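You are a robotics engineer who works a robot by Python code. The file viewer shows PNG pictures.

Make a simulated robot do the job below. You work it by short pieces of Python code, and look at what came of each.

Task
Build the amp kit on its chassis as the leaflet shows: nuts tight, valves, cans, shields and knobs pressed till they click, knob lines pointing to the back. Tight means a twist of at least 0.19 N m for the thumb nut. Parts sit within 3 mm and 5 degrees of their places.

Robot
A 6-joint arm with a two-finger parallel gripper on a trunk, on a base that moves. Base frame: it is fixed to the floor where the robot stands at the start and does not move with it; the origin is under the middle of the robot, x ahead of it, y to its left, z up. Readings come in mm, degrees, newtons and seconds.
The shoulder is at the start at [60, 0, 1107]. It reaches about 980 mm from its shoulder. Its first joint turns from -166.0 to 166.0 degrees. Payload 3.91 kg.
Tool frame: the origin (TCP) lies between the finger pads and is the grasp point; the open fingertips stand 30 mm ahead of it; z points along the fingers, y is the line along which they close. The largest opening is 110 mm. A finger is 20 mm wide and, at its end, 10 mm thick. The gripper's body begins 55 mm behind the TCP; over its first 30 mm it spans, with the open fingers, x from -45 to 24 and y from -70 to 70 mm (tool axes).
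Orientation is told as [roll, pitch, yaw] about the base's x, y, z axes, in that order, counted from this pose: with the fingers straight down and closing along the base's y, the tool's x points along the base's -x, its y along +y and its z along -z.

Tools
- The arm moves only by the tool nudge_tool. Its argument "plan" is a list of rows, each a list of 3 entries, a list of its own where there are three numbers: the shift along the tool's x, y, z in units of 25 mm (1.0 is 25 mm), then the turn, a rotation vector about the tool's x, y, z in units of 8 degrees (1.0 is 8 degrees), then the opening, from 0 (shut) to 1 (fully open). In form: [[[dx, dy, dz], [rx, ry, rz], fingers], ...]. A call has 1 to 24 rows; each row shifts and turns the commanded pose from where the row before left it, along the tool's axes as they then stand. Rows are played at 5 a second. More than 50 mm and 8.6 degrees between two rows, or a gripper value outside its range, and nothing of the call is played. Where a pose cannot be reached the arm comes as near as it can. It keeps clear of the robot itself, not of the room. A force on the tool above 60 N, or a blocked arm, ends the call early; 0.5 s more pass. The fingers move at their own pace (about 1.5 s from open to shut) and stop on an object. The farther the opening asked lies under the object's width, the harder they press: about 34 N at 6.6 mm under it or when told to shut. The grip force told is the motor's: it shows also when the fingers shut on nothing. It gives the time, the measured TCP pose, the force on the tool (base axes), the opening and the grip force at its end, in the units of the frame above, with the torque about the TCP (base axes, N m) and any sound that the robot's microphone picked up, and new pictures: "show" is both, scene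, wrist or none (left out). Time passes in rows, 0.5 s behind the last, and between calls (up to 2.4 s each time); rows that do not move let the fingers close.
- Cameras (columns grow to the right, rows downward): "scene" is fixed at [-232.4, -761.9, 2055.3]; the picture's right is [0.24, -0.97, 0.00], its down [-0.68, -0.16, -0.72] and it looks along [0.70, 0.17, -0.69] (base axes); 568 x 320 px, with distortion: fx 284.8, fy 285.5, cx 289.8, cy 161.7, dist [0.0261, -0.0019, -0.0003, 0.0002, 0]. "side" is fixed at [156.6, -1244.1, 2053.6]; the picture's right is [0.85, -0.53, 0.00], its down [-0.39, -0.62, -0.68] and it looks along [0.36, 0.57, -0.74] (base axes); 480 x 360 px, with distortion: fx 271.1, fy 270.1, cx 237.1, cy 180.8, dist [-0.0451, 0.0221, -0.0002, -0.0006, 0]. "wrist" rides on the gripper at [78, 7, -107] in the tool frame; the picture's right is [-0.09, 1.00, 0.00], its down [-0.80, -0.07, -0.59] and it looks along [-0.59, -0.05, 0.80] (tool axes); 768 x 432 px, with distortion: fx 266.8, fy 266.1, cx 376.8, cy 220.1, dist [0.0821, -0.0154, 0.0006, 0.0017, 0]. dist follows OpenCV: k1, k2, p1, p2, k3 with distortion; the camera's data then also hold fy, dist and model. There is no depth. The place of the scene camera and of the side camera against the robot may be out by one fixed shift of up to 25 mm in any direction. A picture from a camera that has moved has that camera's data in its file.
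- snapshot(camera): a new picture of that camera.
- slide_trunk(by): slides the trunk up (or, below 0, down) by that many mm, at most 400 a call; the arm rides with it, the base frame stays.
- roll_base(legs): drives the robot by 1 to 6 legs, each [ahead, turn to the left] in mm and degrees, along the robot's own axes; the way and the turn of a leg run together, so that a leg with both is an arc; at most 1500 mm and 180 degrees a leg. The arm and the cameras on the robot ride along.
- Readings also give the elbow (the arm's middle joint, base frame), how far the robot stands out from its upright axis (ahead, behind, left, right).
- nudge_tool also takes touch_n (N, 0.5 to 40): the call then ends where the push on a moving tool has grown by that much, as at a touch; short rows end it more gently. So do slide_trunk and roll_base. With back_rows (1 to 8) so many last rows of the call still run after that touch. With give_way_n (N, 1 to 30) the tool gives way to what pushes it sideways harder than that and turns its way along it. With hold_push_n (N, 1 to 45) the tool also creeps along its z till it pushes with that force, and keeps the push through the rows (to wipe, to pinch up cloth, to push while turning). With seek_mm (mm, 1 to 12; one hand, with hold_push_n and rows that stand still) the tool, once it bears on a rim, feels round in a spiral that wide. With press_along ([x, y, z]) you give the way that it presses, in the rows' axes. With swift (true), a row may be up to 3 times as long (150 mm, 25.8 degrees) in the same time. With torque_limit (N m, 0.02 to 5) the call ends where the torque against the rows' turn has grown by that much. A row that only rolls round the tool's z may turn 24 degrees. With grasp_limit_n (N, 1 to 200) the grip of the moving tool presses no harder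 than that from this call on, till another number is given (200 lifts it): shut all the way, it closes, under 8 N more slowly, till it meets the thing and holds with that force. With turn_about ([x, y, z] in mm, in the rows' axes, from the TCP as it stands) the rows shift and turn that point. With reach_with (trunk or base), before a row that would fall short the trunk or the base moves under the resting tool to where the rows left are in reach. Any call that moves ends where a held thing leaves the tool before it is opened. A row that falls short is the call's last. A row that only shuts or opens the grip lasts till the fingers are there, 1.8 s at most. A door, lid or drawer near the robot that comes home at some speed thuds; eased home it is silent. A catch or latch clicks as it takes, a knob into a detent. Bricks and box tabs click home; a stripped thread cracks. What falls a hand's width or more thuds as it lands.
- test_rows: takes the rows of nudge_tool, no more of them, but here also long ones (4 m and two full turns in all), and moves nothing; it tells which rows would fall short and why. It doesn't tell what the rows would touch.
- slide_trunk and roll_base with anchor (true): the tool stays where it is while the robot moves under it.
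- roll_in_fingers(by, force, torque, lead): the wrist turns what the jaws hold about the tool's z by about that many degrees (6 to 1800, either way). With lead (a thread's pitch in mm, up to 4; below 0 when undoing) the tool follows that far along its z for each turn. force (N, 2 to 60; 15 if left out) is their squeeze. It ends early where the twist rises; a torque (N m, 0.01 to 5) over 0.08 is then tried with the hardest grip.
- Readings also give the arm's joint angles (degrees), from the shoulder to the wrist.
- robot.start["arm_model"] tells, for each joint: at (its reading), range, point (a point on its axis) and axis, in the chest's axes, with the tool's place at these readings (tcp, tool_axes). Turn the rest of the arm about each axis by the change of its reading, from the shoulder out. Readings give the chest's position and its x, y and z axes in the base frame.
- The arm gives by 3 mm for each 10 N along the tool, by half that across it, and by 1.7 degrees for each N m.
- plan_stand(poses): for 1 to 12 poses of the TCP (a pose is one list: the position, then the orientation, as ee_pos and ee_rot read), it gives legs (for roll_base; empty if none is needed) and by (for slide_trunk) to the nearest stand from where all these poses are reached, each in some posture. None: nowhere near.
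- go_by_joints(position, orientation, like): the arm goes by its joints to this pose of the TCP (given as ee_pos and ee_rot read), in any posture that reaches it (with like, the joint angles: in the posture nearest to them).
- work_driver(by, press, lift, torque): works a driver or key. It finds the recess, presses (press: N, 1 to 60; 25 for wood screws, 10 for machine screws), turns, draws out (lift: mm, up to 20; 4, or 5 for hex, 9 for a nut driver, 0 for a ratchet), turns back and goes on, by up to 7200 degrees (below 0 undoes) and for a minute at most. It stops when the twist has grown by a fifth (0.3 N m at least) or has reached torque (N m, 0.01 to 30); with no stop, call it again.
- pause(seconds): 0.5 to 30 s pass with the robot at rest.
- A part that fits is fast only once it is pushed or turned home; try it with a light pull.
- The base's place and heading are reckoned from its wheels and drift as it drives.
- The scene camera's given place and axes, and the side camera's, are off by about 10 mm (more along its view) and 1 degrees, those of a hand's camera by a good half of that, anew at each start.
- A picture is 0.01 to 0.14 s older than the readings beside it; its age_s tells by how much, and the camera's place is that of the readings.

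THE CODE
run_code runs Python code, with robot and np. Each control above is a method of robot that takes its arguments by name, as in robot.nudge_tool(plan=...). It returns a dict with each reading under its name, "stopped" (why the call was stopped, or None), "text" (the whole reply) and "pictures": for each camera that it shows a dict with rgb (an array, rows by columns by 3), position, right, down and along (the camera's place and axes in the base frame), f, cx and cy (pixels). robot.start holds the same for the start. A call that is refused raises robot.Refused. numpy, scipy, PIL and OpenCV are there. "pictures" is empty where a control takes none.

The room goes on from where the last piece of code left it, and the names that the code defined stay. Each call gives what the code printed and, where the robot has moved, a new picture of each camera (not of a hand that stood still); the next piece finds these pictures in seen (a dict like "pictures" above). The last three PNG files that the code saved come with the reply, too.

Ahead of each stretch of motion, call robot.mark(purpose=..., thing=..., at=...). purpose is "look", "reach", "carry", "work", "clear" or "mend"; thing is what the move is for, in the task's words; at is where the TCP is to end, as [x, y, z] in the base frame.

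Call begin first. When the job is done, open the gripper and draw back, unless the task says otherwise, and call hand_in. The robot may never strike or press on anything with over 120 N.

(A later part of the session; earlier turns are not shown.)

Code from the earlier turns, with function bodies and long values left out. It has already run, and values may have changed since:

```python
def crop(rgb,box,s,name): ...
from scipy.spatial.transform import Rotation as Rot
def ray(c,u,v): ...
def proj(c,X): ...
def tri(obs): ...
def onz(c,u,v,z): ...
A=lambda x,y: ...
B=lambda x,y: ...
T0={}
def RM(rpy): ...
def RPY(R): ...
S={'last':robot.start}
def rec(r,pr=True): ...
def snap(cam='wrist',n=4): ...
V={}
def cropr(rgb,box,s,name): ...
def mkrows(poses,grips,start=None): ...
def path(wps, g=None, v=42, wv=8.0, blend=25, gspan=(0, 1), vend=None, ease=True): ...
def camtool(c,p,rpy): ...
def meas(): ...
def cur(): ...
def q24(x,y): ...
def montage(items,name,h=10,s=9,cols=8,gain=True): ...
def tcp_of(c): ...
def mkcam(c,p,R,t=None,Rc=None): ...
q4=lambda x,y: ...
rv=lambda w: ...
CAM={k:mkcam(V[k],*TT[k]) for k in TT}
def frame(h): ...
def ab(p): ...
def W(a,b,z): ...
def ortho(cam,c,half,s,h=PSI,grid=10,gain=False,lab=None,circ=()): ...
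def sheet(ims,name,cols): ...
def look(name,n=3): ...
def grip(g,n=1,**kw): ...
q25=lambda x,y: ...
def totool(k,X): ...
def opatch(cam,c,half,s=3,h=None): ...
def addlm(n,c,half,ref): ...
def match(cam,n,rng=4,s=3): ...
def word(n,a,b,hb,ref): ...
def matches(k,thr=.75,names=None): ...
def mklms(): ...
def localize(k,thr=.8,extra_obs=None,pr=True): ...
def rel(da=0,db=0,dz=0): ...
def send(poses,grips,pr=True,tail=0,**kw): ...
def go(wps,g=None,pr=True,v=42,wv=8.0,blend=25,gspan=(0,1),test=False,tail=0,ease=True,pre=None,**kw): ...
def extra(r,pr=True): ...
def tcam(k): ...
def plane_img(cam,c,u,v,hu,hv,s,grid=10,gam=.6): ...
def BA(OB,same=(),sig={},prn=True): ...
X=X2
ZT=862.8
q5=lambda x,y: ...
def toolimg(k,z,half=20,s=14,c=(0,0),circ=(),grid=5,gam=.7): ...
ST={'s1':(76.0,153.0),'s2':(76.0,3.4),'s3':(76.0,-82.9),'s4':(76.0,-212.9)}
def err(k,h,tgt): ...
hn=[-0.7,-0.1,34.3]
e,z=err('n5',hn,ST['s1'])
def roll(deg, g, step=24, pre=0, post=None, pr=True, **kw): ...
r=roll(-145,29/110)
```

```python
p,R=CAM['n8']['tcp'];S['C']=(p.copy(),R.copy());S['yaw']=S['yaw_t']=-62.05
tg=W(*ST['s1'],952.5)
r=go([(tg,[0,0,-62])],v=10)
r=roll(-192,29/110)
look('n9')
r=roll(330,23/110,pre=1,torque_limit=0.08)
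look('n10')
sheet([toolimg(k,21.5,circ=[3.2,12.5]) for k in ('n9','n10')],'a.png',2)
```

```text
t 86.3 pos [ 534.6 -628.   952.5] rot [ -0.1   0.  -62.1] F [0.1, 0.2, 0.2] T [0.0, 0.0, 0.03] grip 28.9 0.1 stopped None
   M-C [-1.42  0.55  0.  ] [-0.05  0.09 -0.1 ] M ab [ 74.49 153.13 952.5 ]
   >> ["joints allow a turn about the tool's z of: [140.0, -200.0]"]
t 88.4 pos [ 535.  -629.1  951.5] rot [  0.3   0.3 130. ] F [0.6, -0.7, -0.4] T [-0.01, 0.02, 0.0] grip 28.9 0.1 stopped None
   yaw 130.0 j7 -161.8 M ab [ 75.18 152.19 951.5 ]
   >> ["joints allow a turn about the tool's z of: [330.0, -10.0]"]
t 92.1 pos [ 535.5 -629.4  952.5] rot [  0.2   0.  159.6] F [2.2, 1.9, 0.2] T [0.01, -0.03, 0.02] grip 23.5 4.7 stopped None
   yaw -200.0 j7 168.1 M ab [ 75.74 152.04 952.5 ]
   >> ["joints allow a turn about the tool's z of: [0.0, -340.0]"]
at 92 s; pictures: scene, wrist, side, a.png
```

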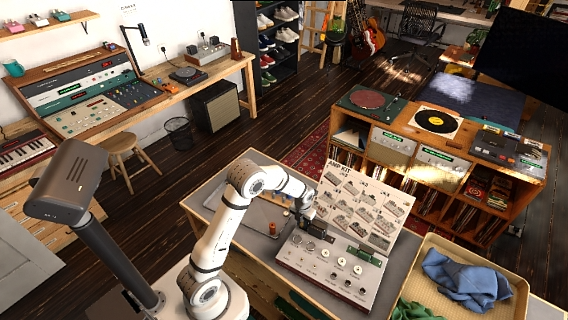

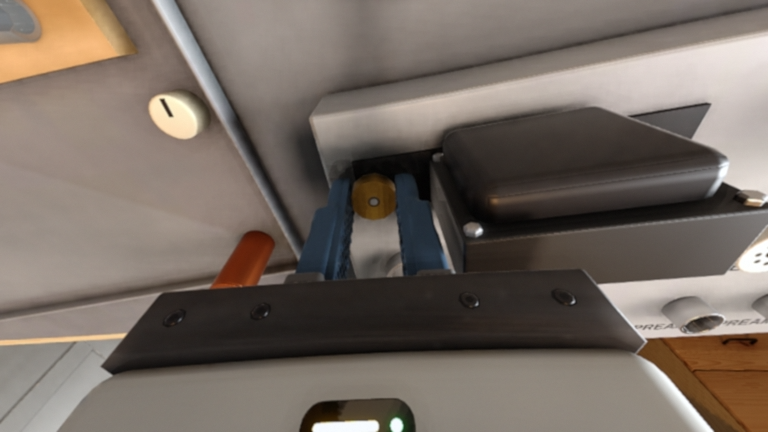

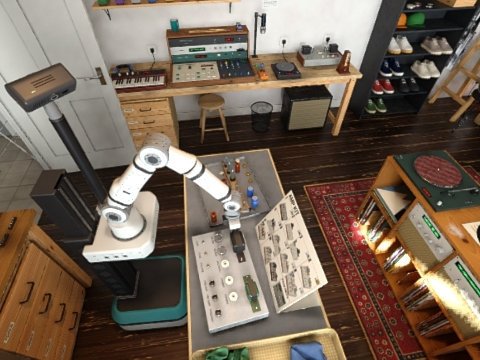

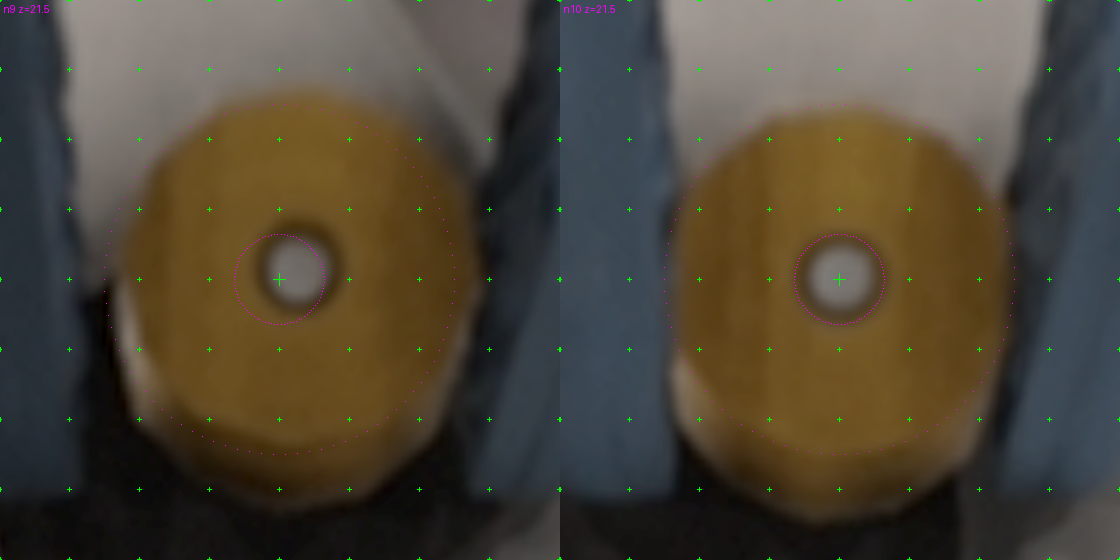

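```python
r=go([(rel(0.7,0.9,0),None)],g=30/110,v=10)
r=roll(-330,30/110,pre=1)
look('n11')
r=grip(20/110)
r=roll(330,20/110,pre=3,torque_limit=0.1,hold_push_n=5)
look('n12')
sheet([toolimg(k,21.5,circ=[3.2,12.5],gam=.5) for k in ('n11','n12')],'a.png',2)
```

```text
t 93.1 pos [ 535.7 -626.7  953.2] rot [  0.1   0.1 160.1] F [-0.1, -0.8, -0.5] T [-0.02, -0.02, 0.04] grip 30.5 0.1 stopped None
   M-C [-1.24  1.18  0.7 ] [-0.13 -0.06  0.1 ] M ab [ 75.18 154.69 953.2 ]
   >> ["joints allow a turn about the tool's z of: [0.0, -340.0]"]
t 96.6 pos [ 535.9 -628.1  952. ] rot [  0.2   0.3 130.2] F [0.1, -0.7, -0.2] T [0.02, 0.02, 0.0] grip 30.5 0.1 stopped None
   yaw 130.0 j7 -162.3 M ab [ 75.76 153.4  952.  ]
   >> ["joints allow a turn about the tool's z of: [330.0, -10.0]"]
t 97.2 pos [ 536.5 -628.2  952.7] rot [  0.3   0.3 129.7] F [-0.8, -0.3, 0.7] T [0.03, 0.01, -0.02] grip 24.5 22.5 stopped None
   >> ['mean force: [-0.16, 0.07, 0.09]', "joints allow a turn about the tool's z of: [330.0, -10.0]"]
t 101.5 pos [ 536.4 -628.6  951.8] rot [  0.1  -0.1 159.9] F [-0.7, -0.3, 2.3] T [-0.01, 0.02, 0.04] grip 23.0 17.9 stopped None
   yaw -200.0 j7 167.8 M ab [ 76.38 153.06 951.8 ]
   >> ["joints allow a turn about the tool's z of: [0.0, -340.0]"]
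at 101 s; pictures: scene, wrist, side, a.png
```

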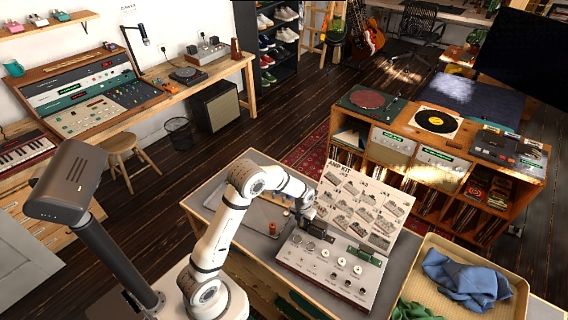

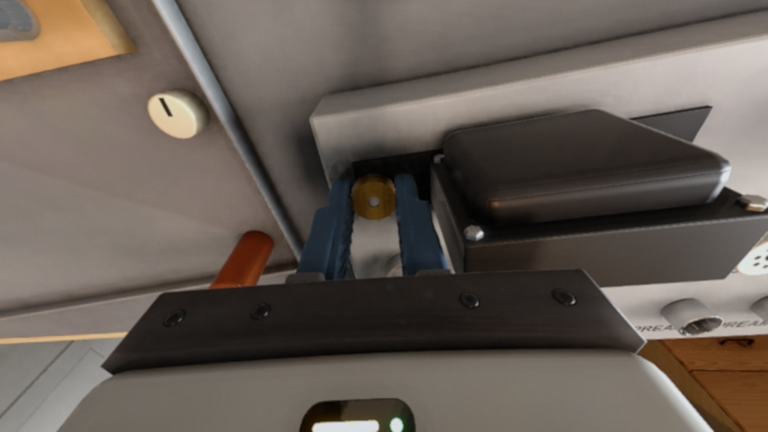

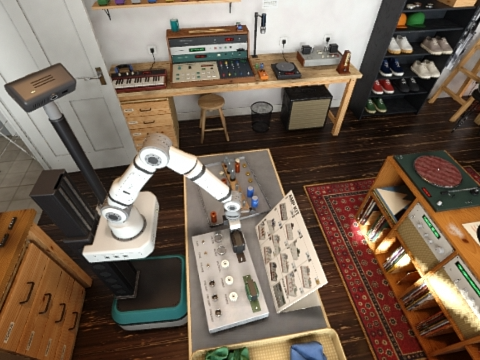

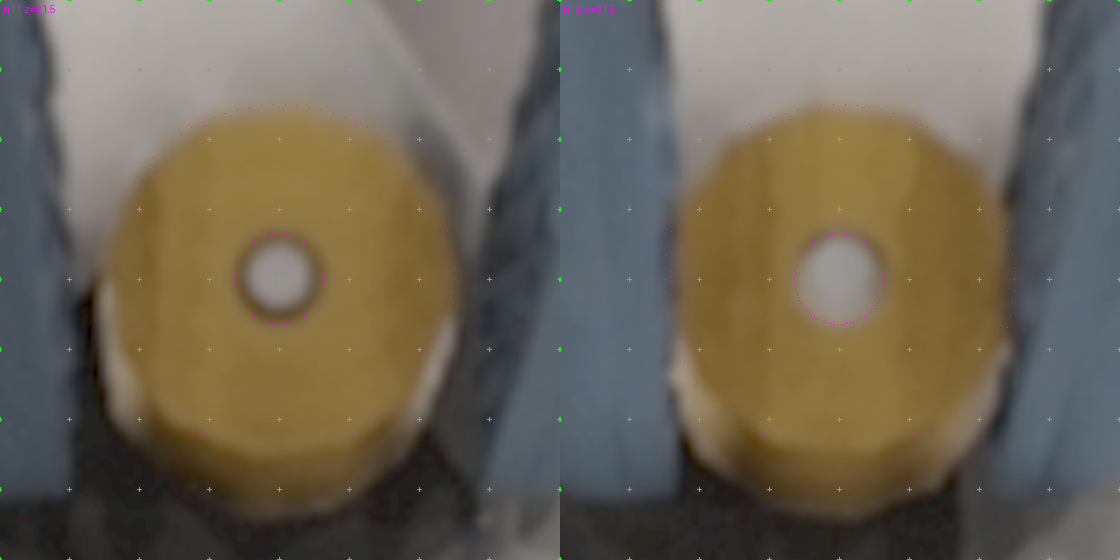

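```python
def stroke(tag,deg=330,back=330,gopen=30,gshut=21.5,step=24,tl=0.08,push=4):
    r=roll(-back,gopen/110,pre=1,pr=False)
    r=roll(deg,gshut/110,pre=2,step=step,torque_limit=tl,hold_push_n=push,pr=False)
    print('t',r['time'],'M ab',ab(meas()[0]),r['ee_rot'],'F',r['contact_force'],'T',r['ft_torque'],'grip',r['grip_width'],r['finger_force'],'yaw',round(S['yaw'],1),r['stopped'])
    extra(r);look(tag);return r
for i in range(2):
    r=stroke('n1%d'%(3+i))
    if r['stopped']: break
sheet([toolimg(k,21.5,circ=[3.2,12.5],gam=.5) for k in ('n12','n13','n14') if k in V],'a.png',3)
```

```text
t 109.8 M ab [ 75.48 151.86 948.3 ] [0.2, -0.1, 159.9] F [-0.2, -0.3, 2.5] T [-0.08, 0.0, 0.03] grip 23.3 9.8 yaw -200.0 None
   >> ["joints allow a turn about the tool's z of: [0.0, -340.0]"]
t 117.0 M ab [ 75.11 154.56 947.9 ] [-0.3, 0.1, -29.1] F [-0.4, 0.6, 0.6] T [0.05, 0.03, -0.01] grip 23.4 10.0 yaw -29.1 stopped in row 10: the torque grew by the amount asked; the commanded pose is now the measured one
   >> ["joints allow a turn about the tool's z of: [170.0, -170.0]"]
at 117 s; pictures: scene, wrist, side, a.png
```

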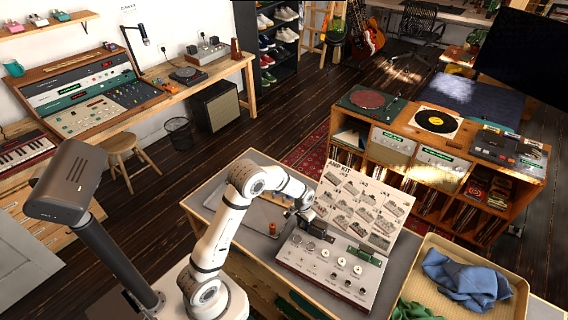

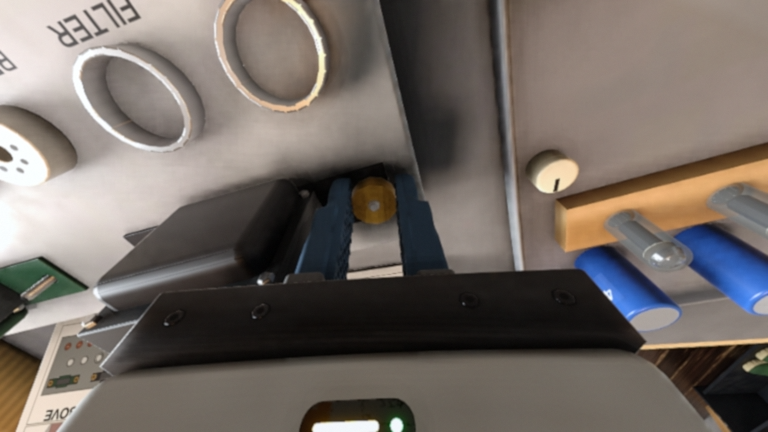

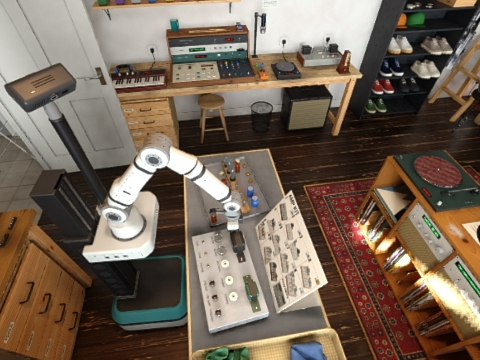

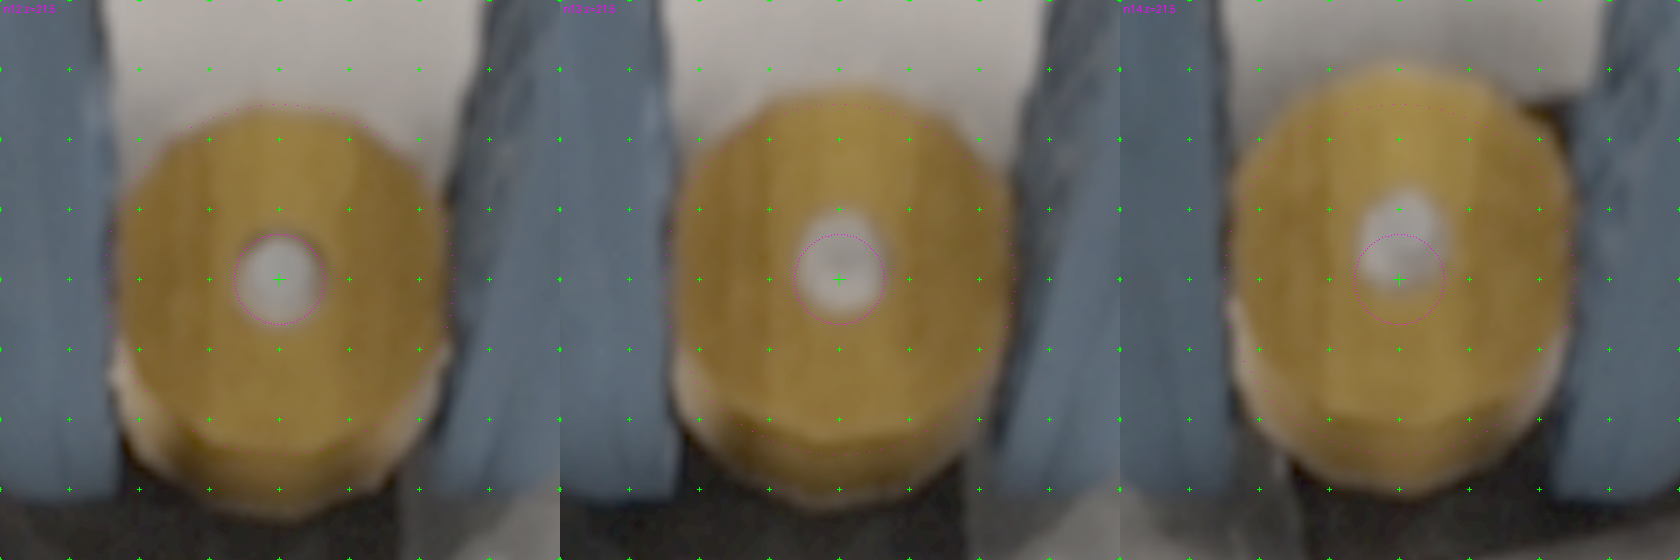

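```python
p,R=localize('n14',thr=.7)
sheet([ortho(CAM['n14'],W(*ST['s1'],z),20,14,grid=5,circ=[3,12.5],gain=.5,lab='%.1f'%z) for z in (925.8,927.5,931)],'a.png',3)
cropr(V['n14']['rgb'],(250,110,500,300),5,'b.png')
```

```text
loc n14 1 lm ['FIL2R'] dx [-0.47  0.51 -0.15  0.02 -0.   -0.06] rms px 0.03 
   TCP ab [ 74.92 153.71 947.9 ] [ -0.27   0.02 -29.12]  C ab [ 76.7 153.9 952.5]
at 117 s; pictures: a.png, b.png
```

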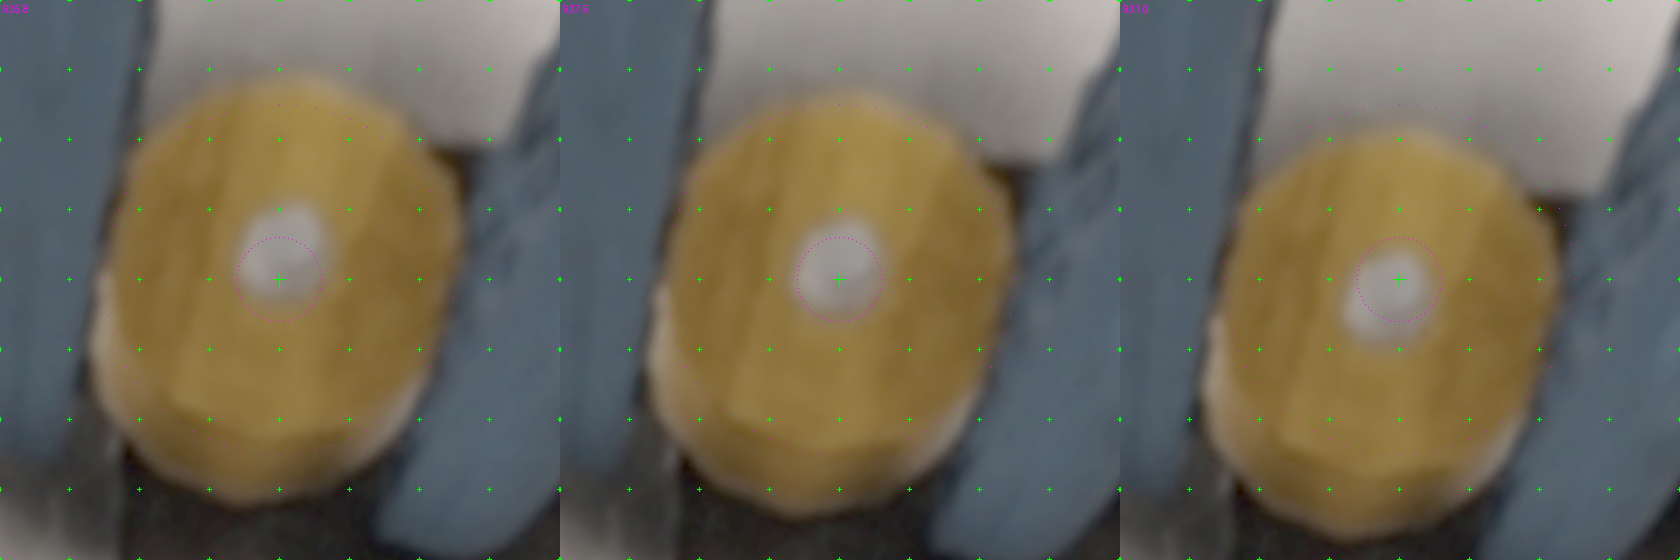

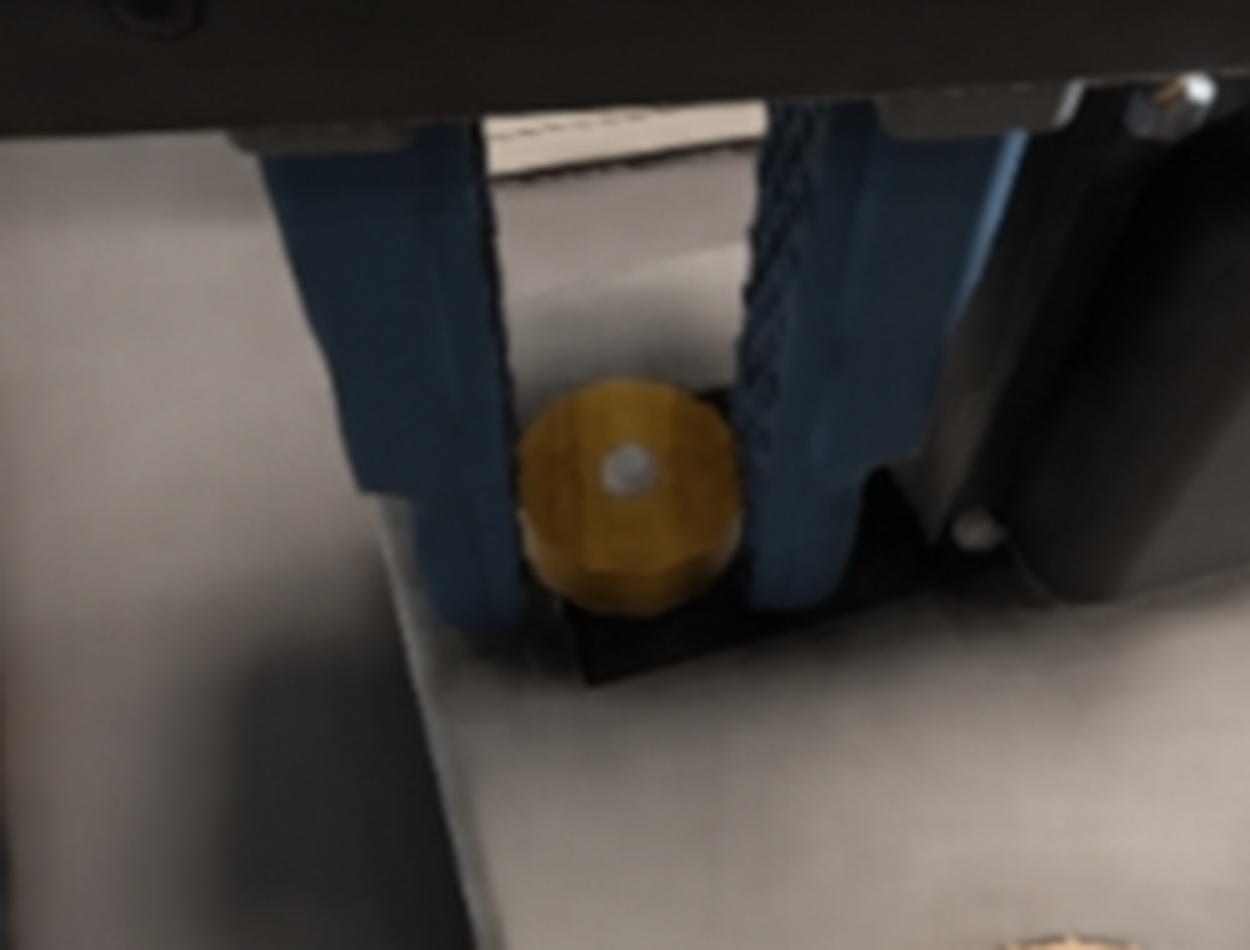

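```python
S['C']=meas()
r=roll(36,0,pre=1,step=4,torque_limit=0.2)
look('n15')
```

```text
t 120.0 pos [ 536.1 -626.4  947.9] rot [ -0.2  -0.1 -64.5] F [-0.5, 3.1, 0.7] T [-0.03, 0.01, 0.06] grip 22.7 32.2 stopped None
   yaw -65.1 j7 32.5 M ab [ 75.48 155.08 947.9 ]
   >> ["joints allow a turn about the tool's z of: [140.0, -200.0]"]
at 120 s; pictures: scene, wrist, side
```

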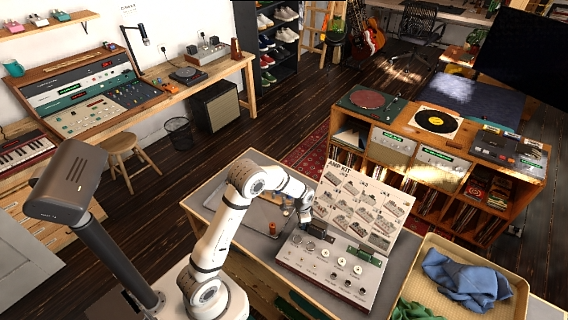

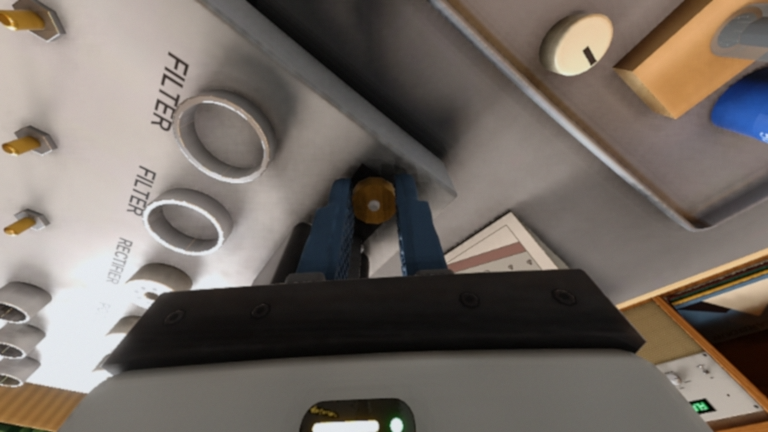

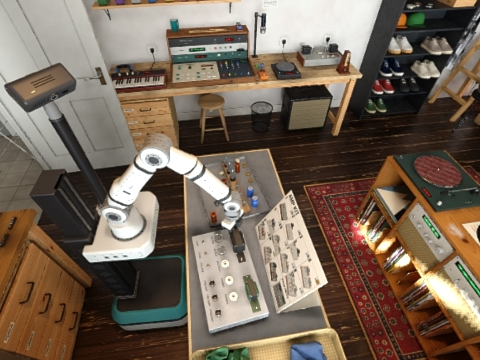

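```python
localize('n15',thr=.7)
r=roll(135,0,step=10,torque_limit=0.14)
look('n16')
sheet([ortho(CAM['n15'],W(*ST['s1'],z),20,14,grid=5,circ=[3,12.5],gain=.5,lab='%.1f'%z) for z in (925.8,927.5,931)],'a.png',3)
```

```text
loc n15 6 lm ['FIL1L', 'FIL1R', 'FIL2L', 'FIL2R', 'RECTL', 'RECTR'] dx [-0.21  0.07 -0.11  0.07 -0.02  0.13] rms px 0.05 
   TCP ab [ 75.49 154.45 948.  ] [ -0.15  -0.02 -64.44]  C ab [ 75.11 154.56 947.9 ]
t 124.3 pos [ 537.  -629.3  947.4] rot [  0.2   0.  160. ] F [3.4, -1.7, 1.0] T [0.02, 0.01, 0.03] grip 22.7 32.9 stopped None
   yaw -200.1 j7 168.0 M ab [ 77.16 152.55 947.4 ]
   >> ["joints allow a turn about the tool's z of: [0.0, -340.0]"]
at 124 s; pictures: scene, wrist, side, a.png
```

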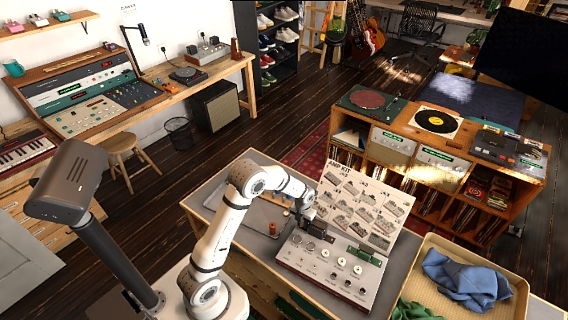

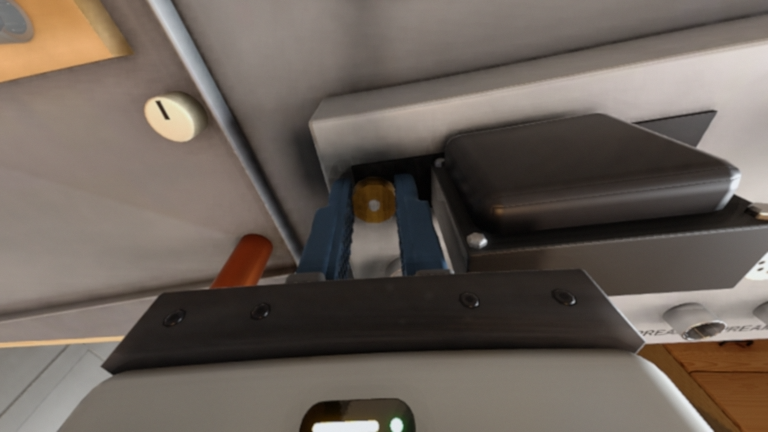

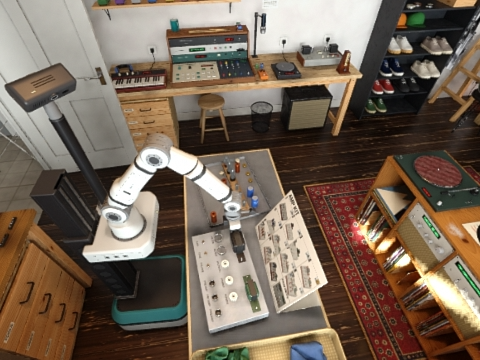

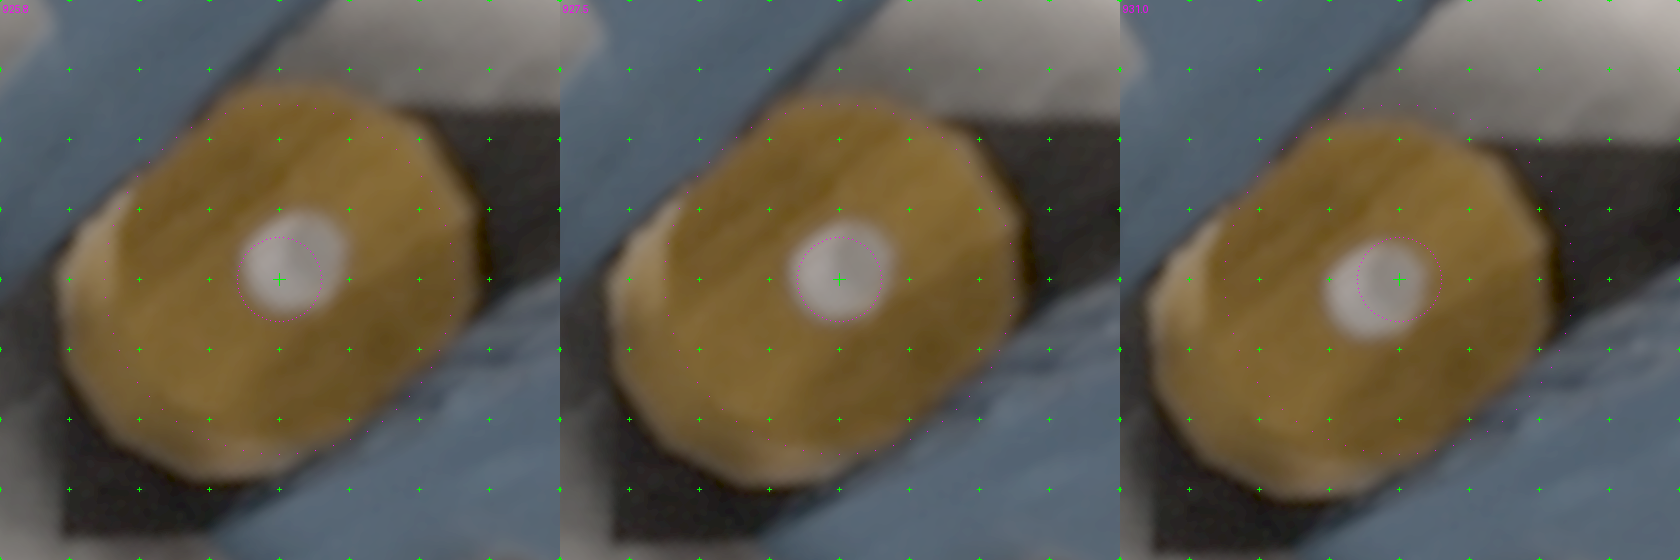

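```python
def stroke(tag,deg=330,back=330,gopen=30,gshut=21,step=24,tl=0.12,push=None):
    r=roll(-back,gopen/110,pre=1,pr=False)
    kw={'hold_push_n':push} if push else {}
    r=roll(deg,gshut/110,pre=1,step=step,torque_limit=tl,pr=False,**kw)
    print('t',r['time'],'M ab',ab(meas()[0]),r['ee_rot'],'F',r['contact_force'],'T',r['ft_torque'],'grip',r['grip_width'],r['finger_force'],'yaw',round(S['yaw'],1),r['stopped'])
    extra(r);look(tag);return r
for i in range(2):
    r=stroke('n1%d'%(7+i),step=16)
    if r['stopped']: break
sheet([toolimg(k,21.5,circ=[3.2,12.5],gam=.5) for k in ('n16','n17','n18') if k in V],'a.png',3)
```

```text
t 130.0 M ab [ 76.01 153.99 948.4 ] [0.0, 0.4, 65.6] F [0.4, 1.3, 1.0] T [0.0, 0.04, -0.13] grip 23.5 12.5 yaw 65.6 stopped in row 7: the torque grew by the amount asked; the commanded pose is now the measured one
   >> ["joints allow a turn about the tool's z of: [270.0, -70.0]"]
at 130 s; pictures: scene, wrist, side, a.png
```

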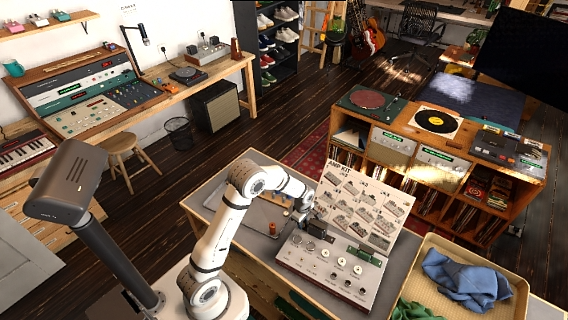

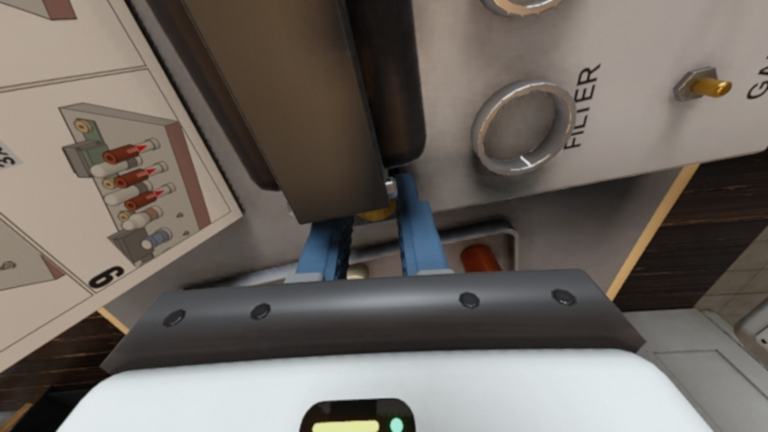

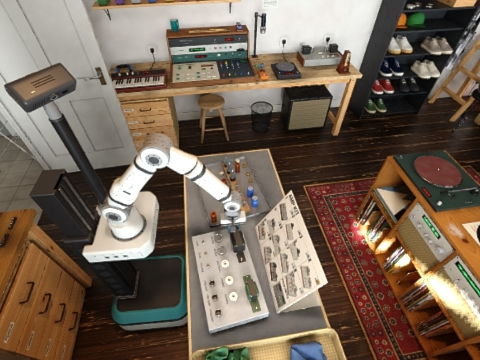

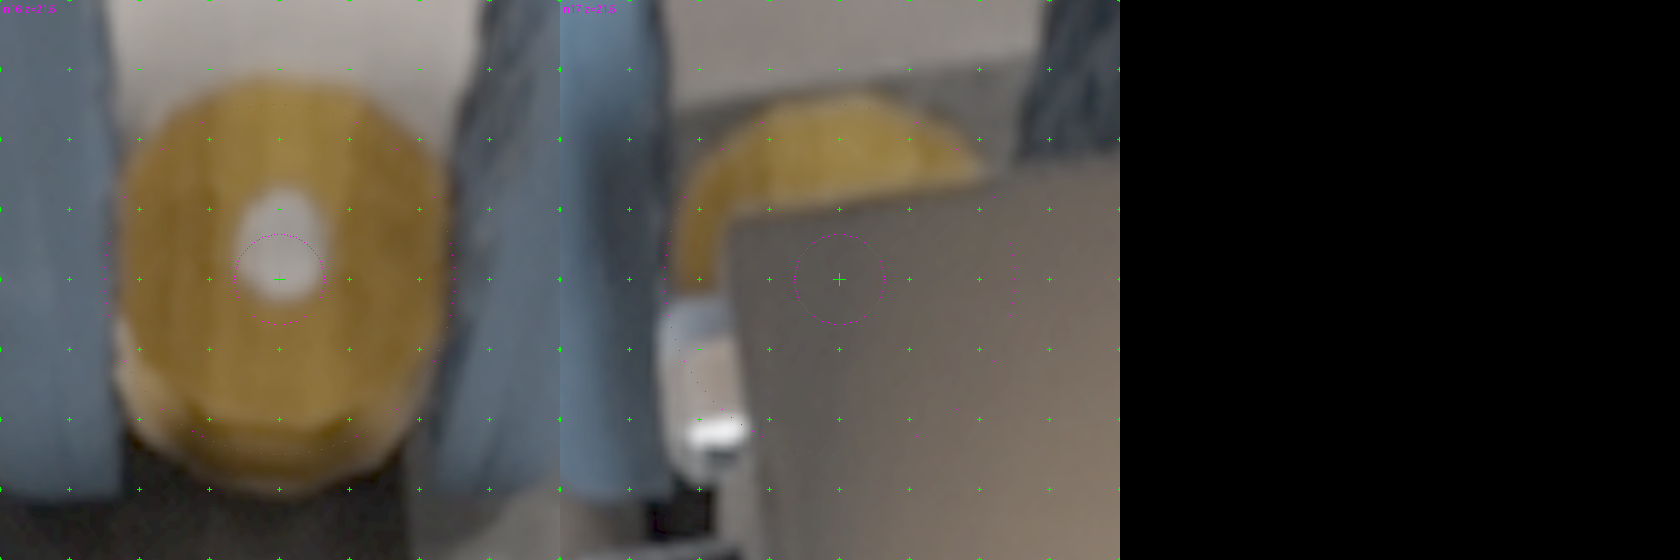

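```python
S['C']=meas()
def tq(r): return r['ft_torque'][2]
r=roll(2,0,pre=1,step=1)
for i in range(6):
    if tq(r)>0.23: break
    r=roll(2,0,step=1)
```

```text
t 131.1 pos [ 536.4 -627.6  948.4] rot [ 0.1  0.4 64. ] F [-0.8, 0.0, 1.2] T [0.0, -0.04, 0.15] grip 22.9 31.8 stopped None
   yaw 63.6 j7 -95.7 M ab [ 76.1  154.02 948.4 ]
   >> ["joints allow a turn about the tool's z of: [260.0, -70.0]"]
t 132.1 pos [ 536.4 -627.7  948.4] rot [ 0.1  0.4 61.9] F [-0.8, 0.1, 0.4] T [0.02, 0.0, 0.12] grip 22.9 32.5 stopped None
   yaw 61.6 j7 -93.6 M ab [ 76.13 153.92 948.4 ]
   >> ["joints allow a turn about the tool's z of: [260.0, -80.0]"]
t 132.8 pos [ 536.4 -627.6  948.4] rot [ 0.   0.6 60.2] F [-1.1, 0.3, -1.7] T [0.03, 0.04, 0.21] grip 22.9 33.0 stopped None
   yaw 59.6 j7 -91.5 M ab [ 76.1  154.02 948.4 ]
   >> ["joints allow a turn about the tool's z of: [260.0, -80.0]"]
t 133.4 pos [ 536.5 -627.6  948.4] rot [ 0.   0.7 58.1] F [-1.2, 0.0, -1.8] T [0.03, -0.01, 0.21] grip 22.9 32.5 stopped None
   yaw 57.6 j7 -89.4 M ab [ 76.2  154.04 948.4 ]
   >> ["joints allow a turn about the tool's z of: [260.0, -80.0]"]
t 134.0 pos [ 536.5 -627.6  948.4] rot [ 0.1  0.6 56.2] F [-1.6, 1.0, -2.3] T [0.02, 0.0, 0.25] grip 22.9 32.1 stopped None
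   yaw 55.6 j7 -87.5 M ab [ 76.2  154.04 948.4 ]
   >> ["joints allow a turn about the tool's z of: [260.0, -80.0]"]
at 134 s; pictures: scene, wrist, side
```

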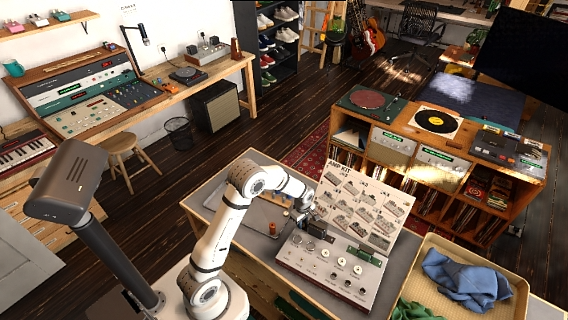

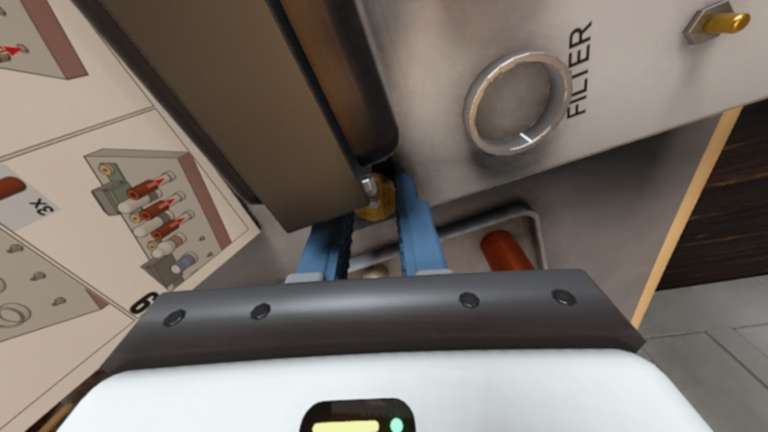

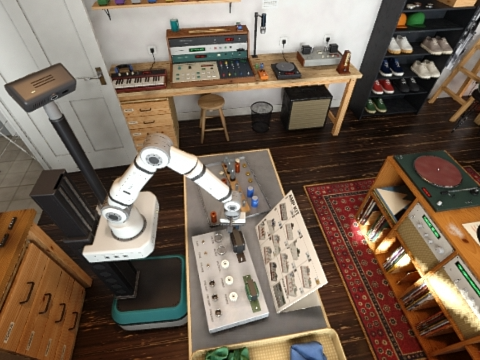

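```python
r=roll(3,0,step=1)
r=rec(robot.pause(seconds=0.5));print(r['text'])
# remaining nuts, from the stored views
n1=onz(CAM['B'],*q24(212,3),875.1)
def o2w(c,h,s,size,xy): 
    a,b=frame(h);return np.array(c)+(size[0]/2-xy[1])/s*a+(size[1]/2-xy[0])/s*b
for nm,xy in {'nA':(647,968-728),'nB':(492,981-728),'nC':(293,271)}.items(): print(nm,o2w([760,-370,874.5],-22,2.8,(728,1456),xy))
print(T0['n1'],T0['n2'],T0['n3'],T0['kn3'],T0['sh3'],T0['n4'],X['n4'],T0['kn2'],X['kn2'],T0['sh2'],X['sh2'])
```

```text
t 134.8 pos [ 536.5 -627.7  948.5] rot [ 0.1  0.4 53.4] F [-0.6, 0.8, 0.5] T [-0.03, 0.09, 0.31] grip 22.9 32.0 stopped None
   yaw 52.6 j7 -85.0 M ab [ 76.23 153.95 948.5 ]
   >> ["joints allow a turn about the tool's z of: [250.0, -80.0]"]
t 135.3 pos [ 536.5 -627.7  948.5] rot [ 0.   0.4 53.1] F [0.0, -1.2, 0.0] T [0.04, 0.13, 0.09] grip 22.9 32.3 stopped None
time: 135.3
ee_pos: [536.5, -627.7, 948.5]
ee_rot: [0.0, 0.4, 53.1]
contact_force: [0.0, -1.2, 0.0]
mean force: [-1.26, 0.04, -0.47]
ft_torque: [0.04, 0.13, 0.09]
grip_width: 22.9
finger_force: 32.3
joint angles: [6.5, 31.9, 0.0, 111.3, -0.7, 36.8, -84.8]
elbow: [320.8, -491.6, 1425.3]
trunk travel left (down, up): [-532.0, 78.0]
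robot x, y, heading: [65.2, -336.4, -25.6]
stands out: [612.0, 260.0, 263.0, 263.0]
chest position: [63.3, -336.3, 1106.9]
chest axes: [[0.9008, -0.4342, -0.0002], [0.4342, 0.9008, 0.0], [0.0002, -0.0001, 1.0]]
nA [ 811.9  -359.77  874.5 ]
nB [ 828.33 -306.7   874.5 ]
nC [ 848.99 -238.4   874.5 ]
[ 798.09 -363.72  868.99] [ 816.01 -309.5   865.28] [ 836.67 -238.38  863.64] [ 820.42 -184.33  874.18] [ 774.13 -257.37  925.2 ] [ 635.46 -547.78  866.33] [ 651.02 -545.    875.16] [ 679.28 -229.91  876.63] [ 691.95 -225.92  879.58] [ 639.8  -330.35  929.63] [ 658.86 -322.3   923.58]
at 135 s; pictures: scene, wrist, side
```

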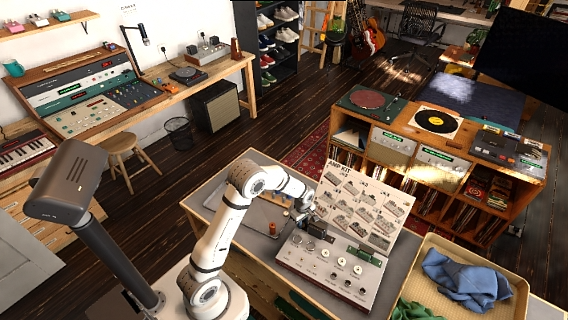

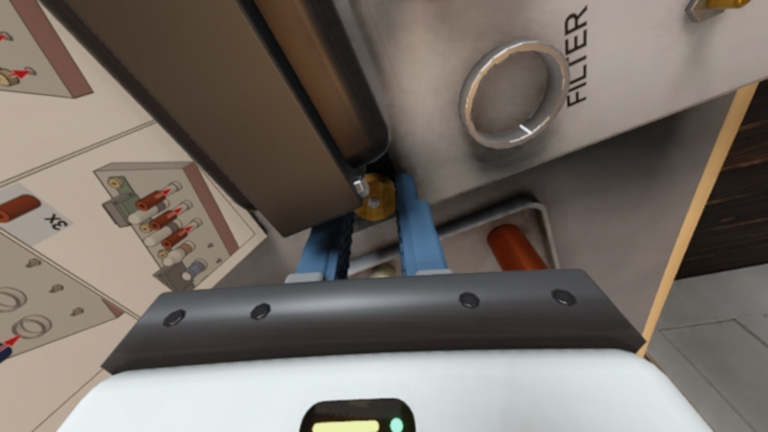

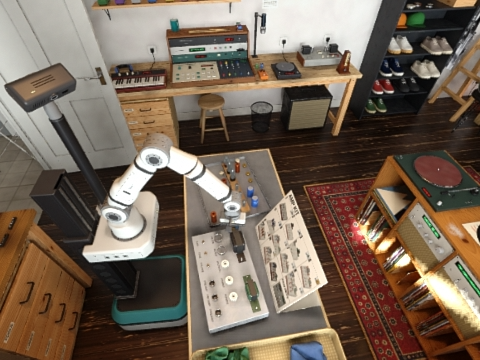

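```python
r=roll(1.2,0,step=1.2)
```

```text
t 135.8 pos [ 536.5 -627.7  948.5] rot [ 0.1  0.4 52.2] F [-0.4, -0.3, -0.2] T [-0.04, -0.02, 0.29] grip 22.9 32.8 stopped None
   yaw 51.4 j7 -83.8 M ab [ 76.23 153.95 948.5 ]
   >> ["joints allow a turn about the tool's z of: [250.0, -90.0]"]
at 136 s; pictures: scene, wrist, side
```

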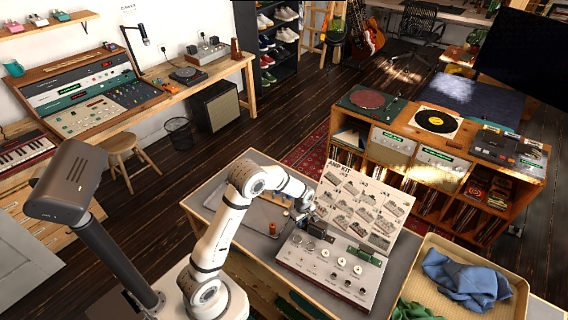

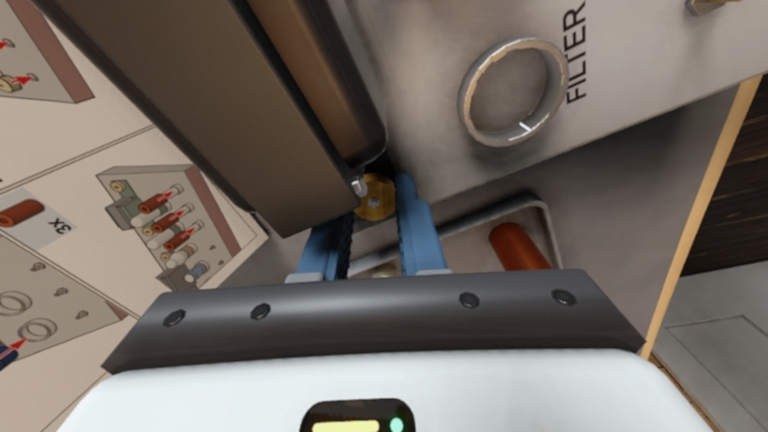

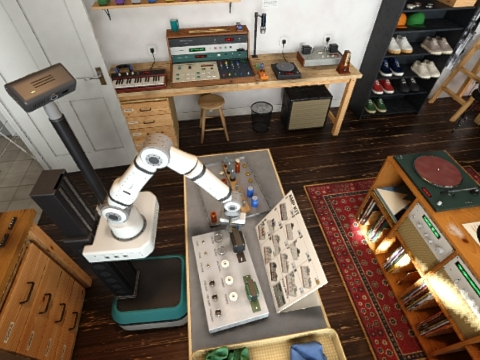

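```python
sheet([plane_img(tcam(k),[10,0,-10],[0,-1,0],[0,0,-1],45,45,9,grid=5,gam=.5) for k in ('n0','n8')],'a.png',2)
sheet([ortho(CAM[k],W(76,b,z),(30,45),8,grid=5,gain=.5,lab=k) for k,b,z in (('m5',120,985.3),('m5',35,985.3),('g6',-114,968.5),('g6',-181,968.5))],'b.png',2)
```

```text
at 136 s; pictures: a.png, b.png
```

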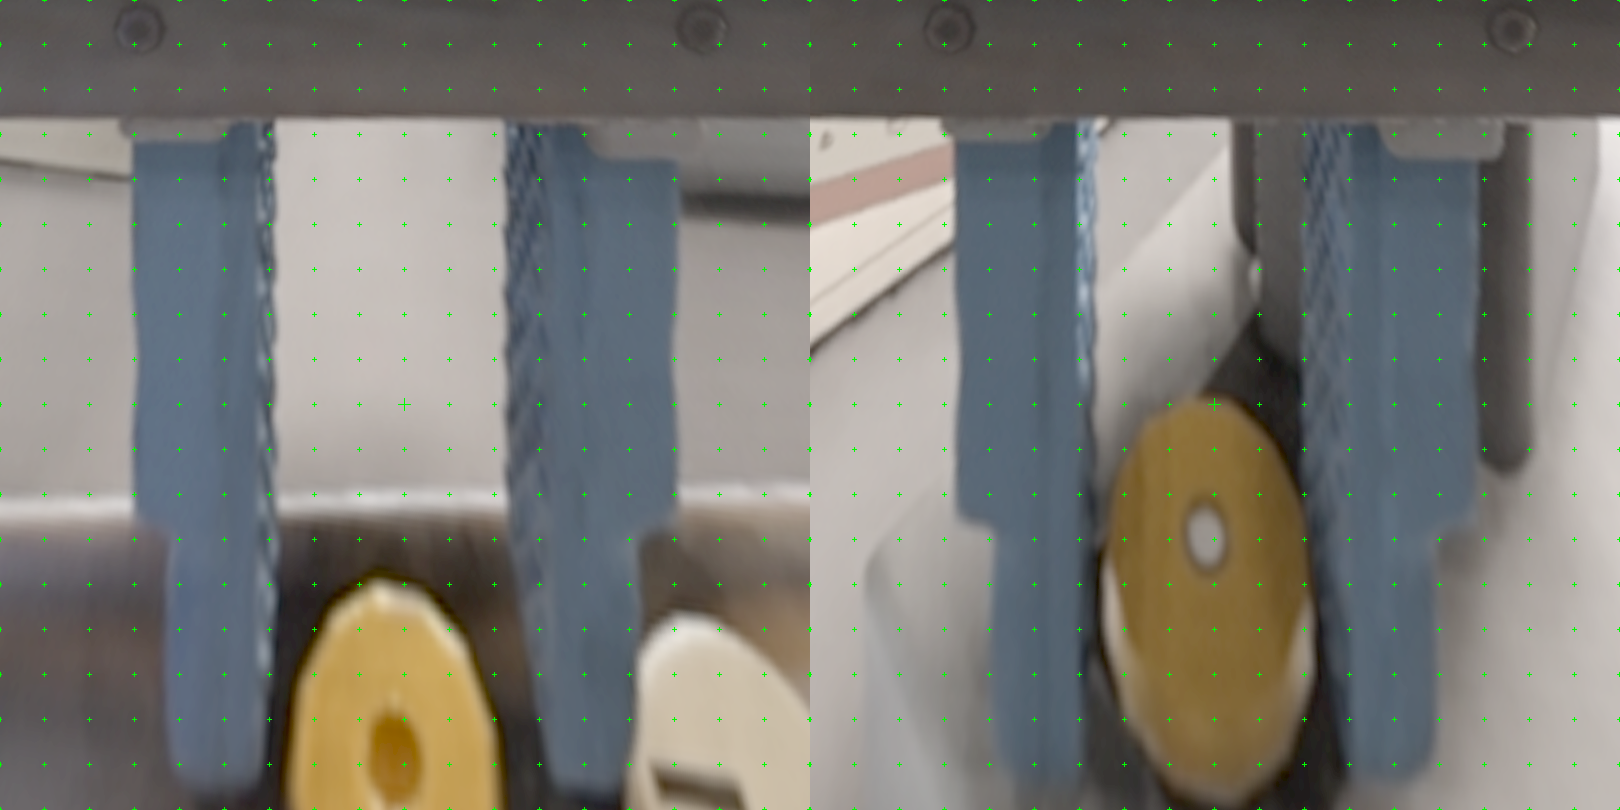

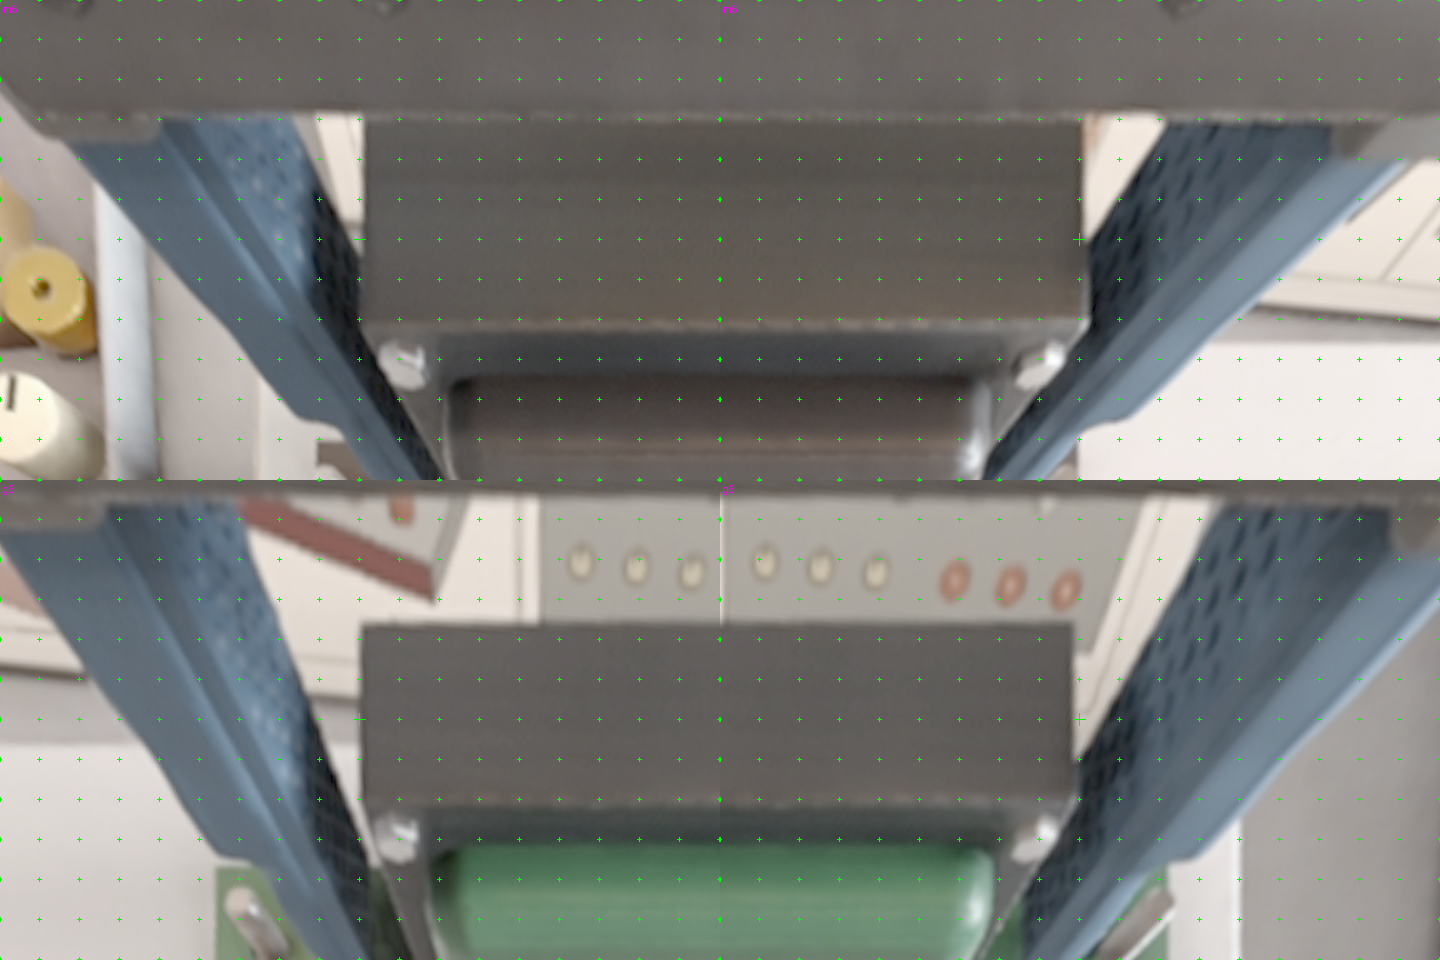

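```python
S['C']=(meas()[0],meas()[1])
robot.mark(purpose='clear',thing='thumb nut',at=rel(0,0,55).tolist())
r=grip(31/110)
pn=np.array([810.5,-359.6,ZT+33.5])
robot.mark(purpose='reach',thing='thumb nut',at=pn.tolist())
p=S['C'][0]
r=go([(np.r_[p[:2],1020],None),(np.r_[pn[:2],1020],[0,0,-61]),(pn+[0,0,30],None)],g=42/110,gspan=(.25,1),blend=30)
look('nA0')
cropr(V['nA0']['rgb'],(0,0,768,290),2.4,'a.png')
sheet([ortho(CAM['nA0'],[pn[0],pn[1],875.2],25,12,-61,grid=5,circ=[3,12.5],gain=.7)],'b.png',1)
print(CAM['nA0']['tcp'][0])
```

```text
t 136.9 pos [ 536.8 -626.9  949.3] rot [ 0.   0.3 51.5] F [0.8, 0.0, -0.4] T [0.01, 0.0, 0.0] grip 30.6 0.0 stopped None
   >> ['mean force: [-0.08, 0.04, -0.38]', "joints allow a turn about the tool's z of: [250.0, -90.0]"]
t 141.2 pos [ 814.5 -360.3  924.9] rot [  0.1  -0.3 -61.9] F [-0.5, 0.1, 0.1] T [-0.01, 0.0, 0.01] grip 42.0 0.1 stopped None
   M-C [ 4.  -0.7 -1.4] [-0.22 -0.23 -0.9 ] M ab [268.59 488.29 924.9 ]
   >> ["joints allow a turn about the tool's z of: [110.0, -230.0]"]
[ 813.92 -361.46  925.3 ]
at 141 s; pictures: scene, wrist, side, a.png, b.png
```

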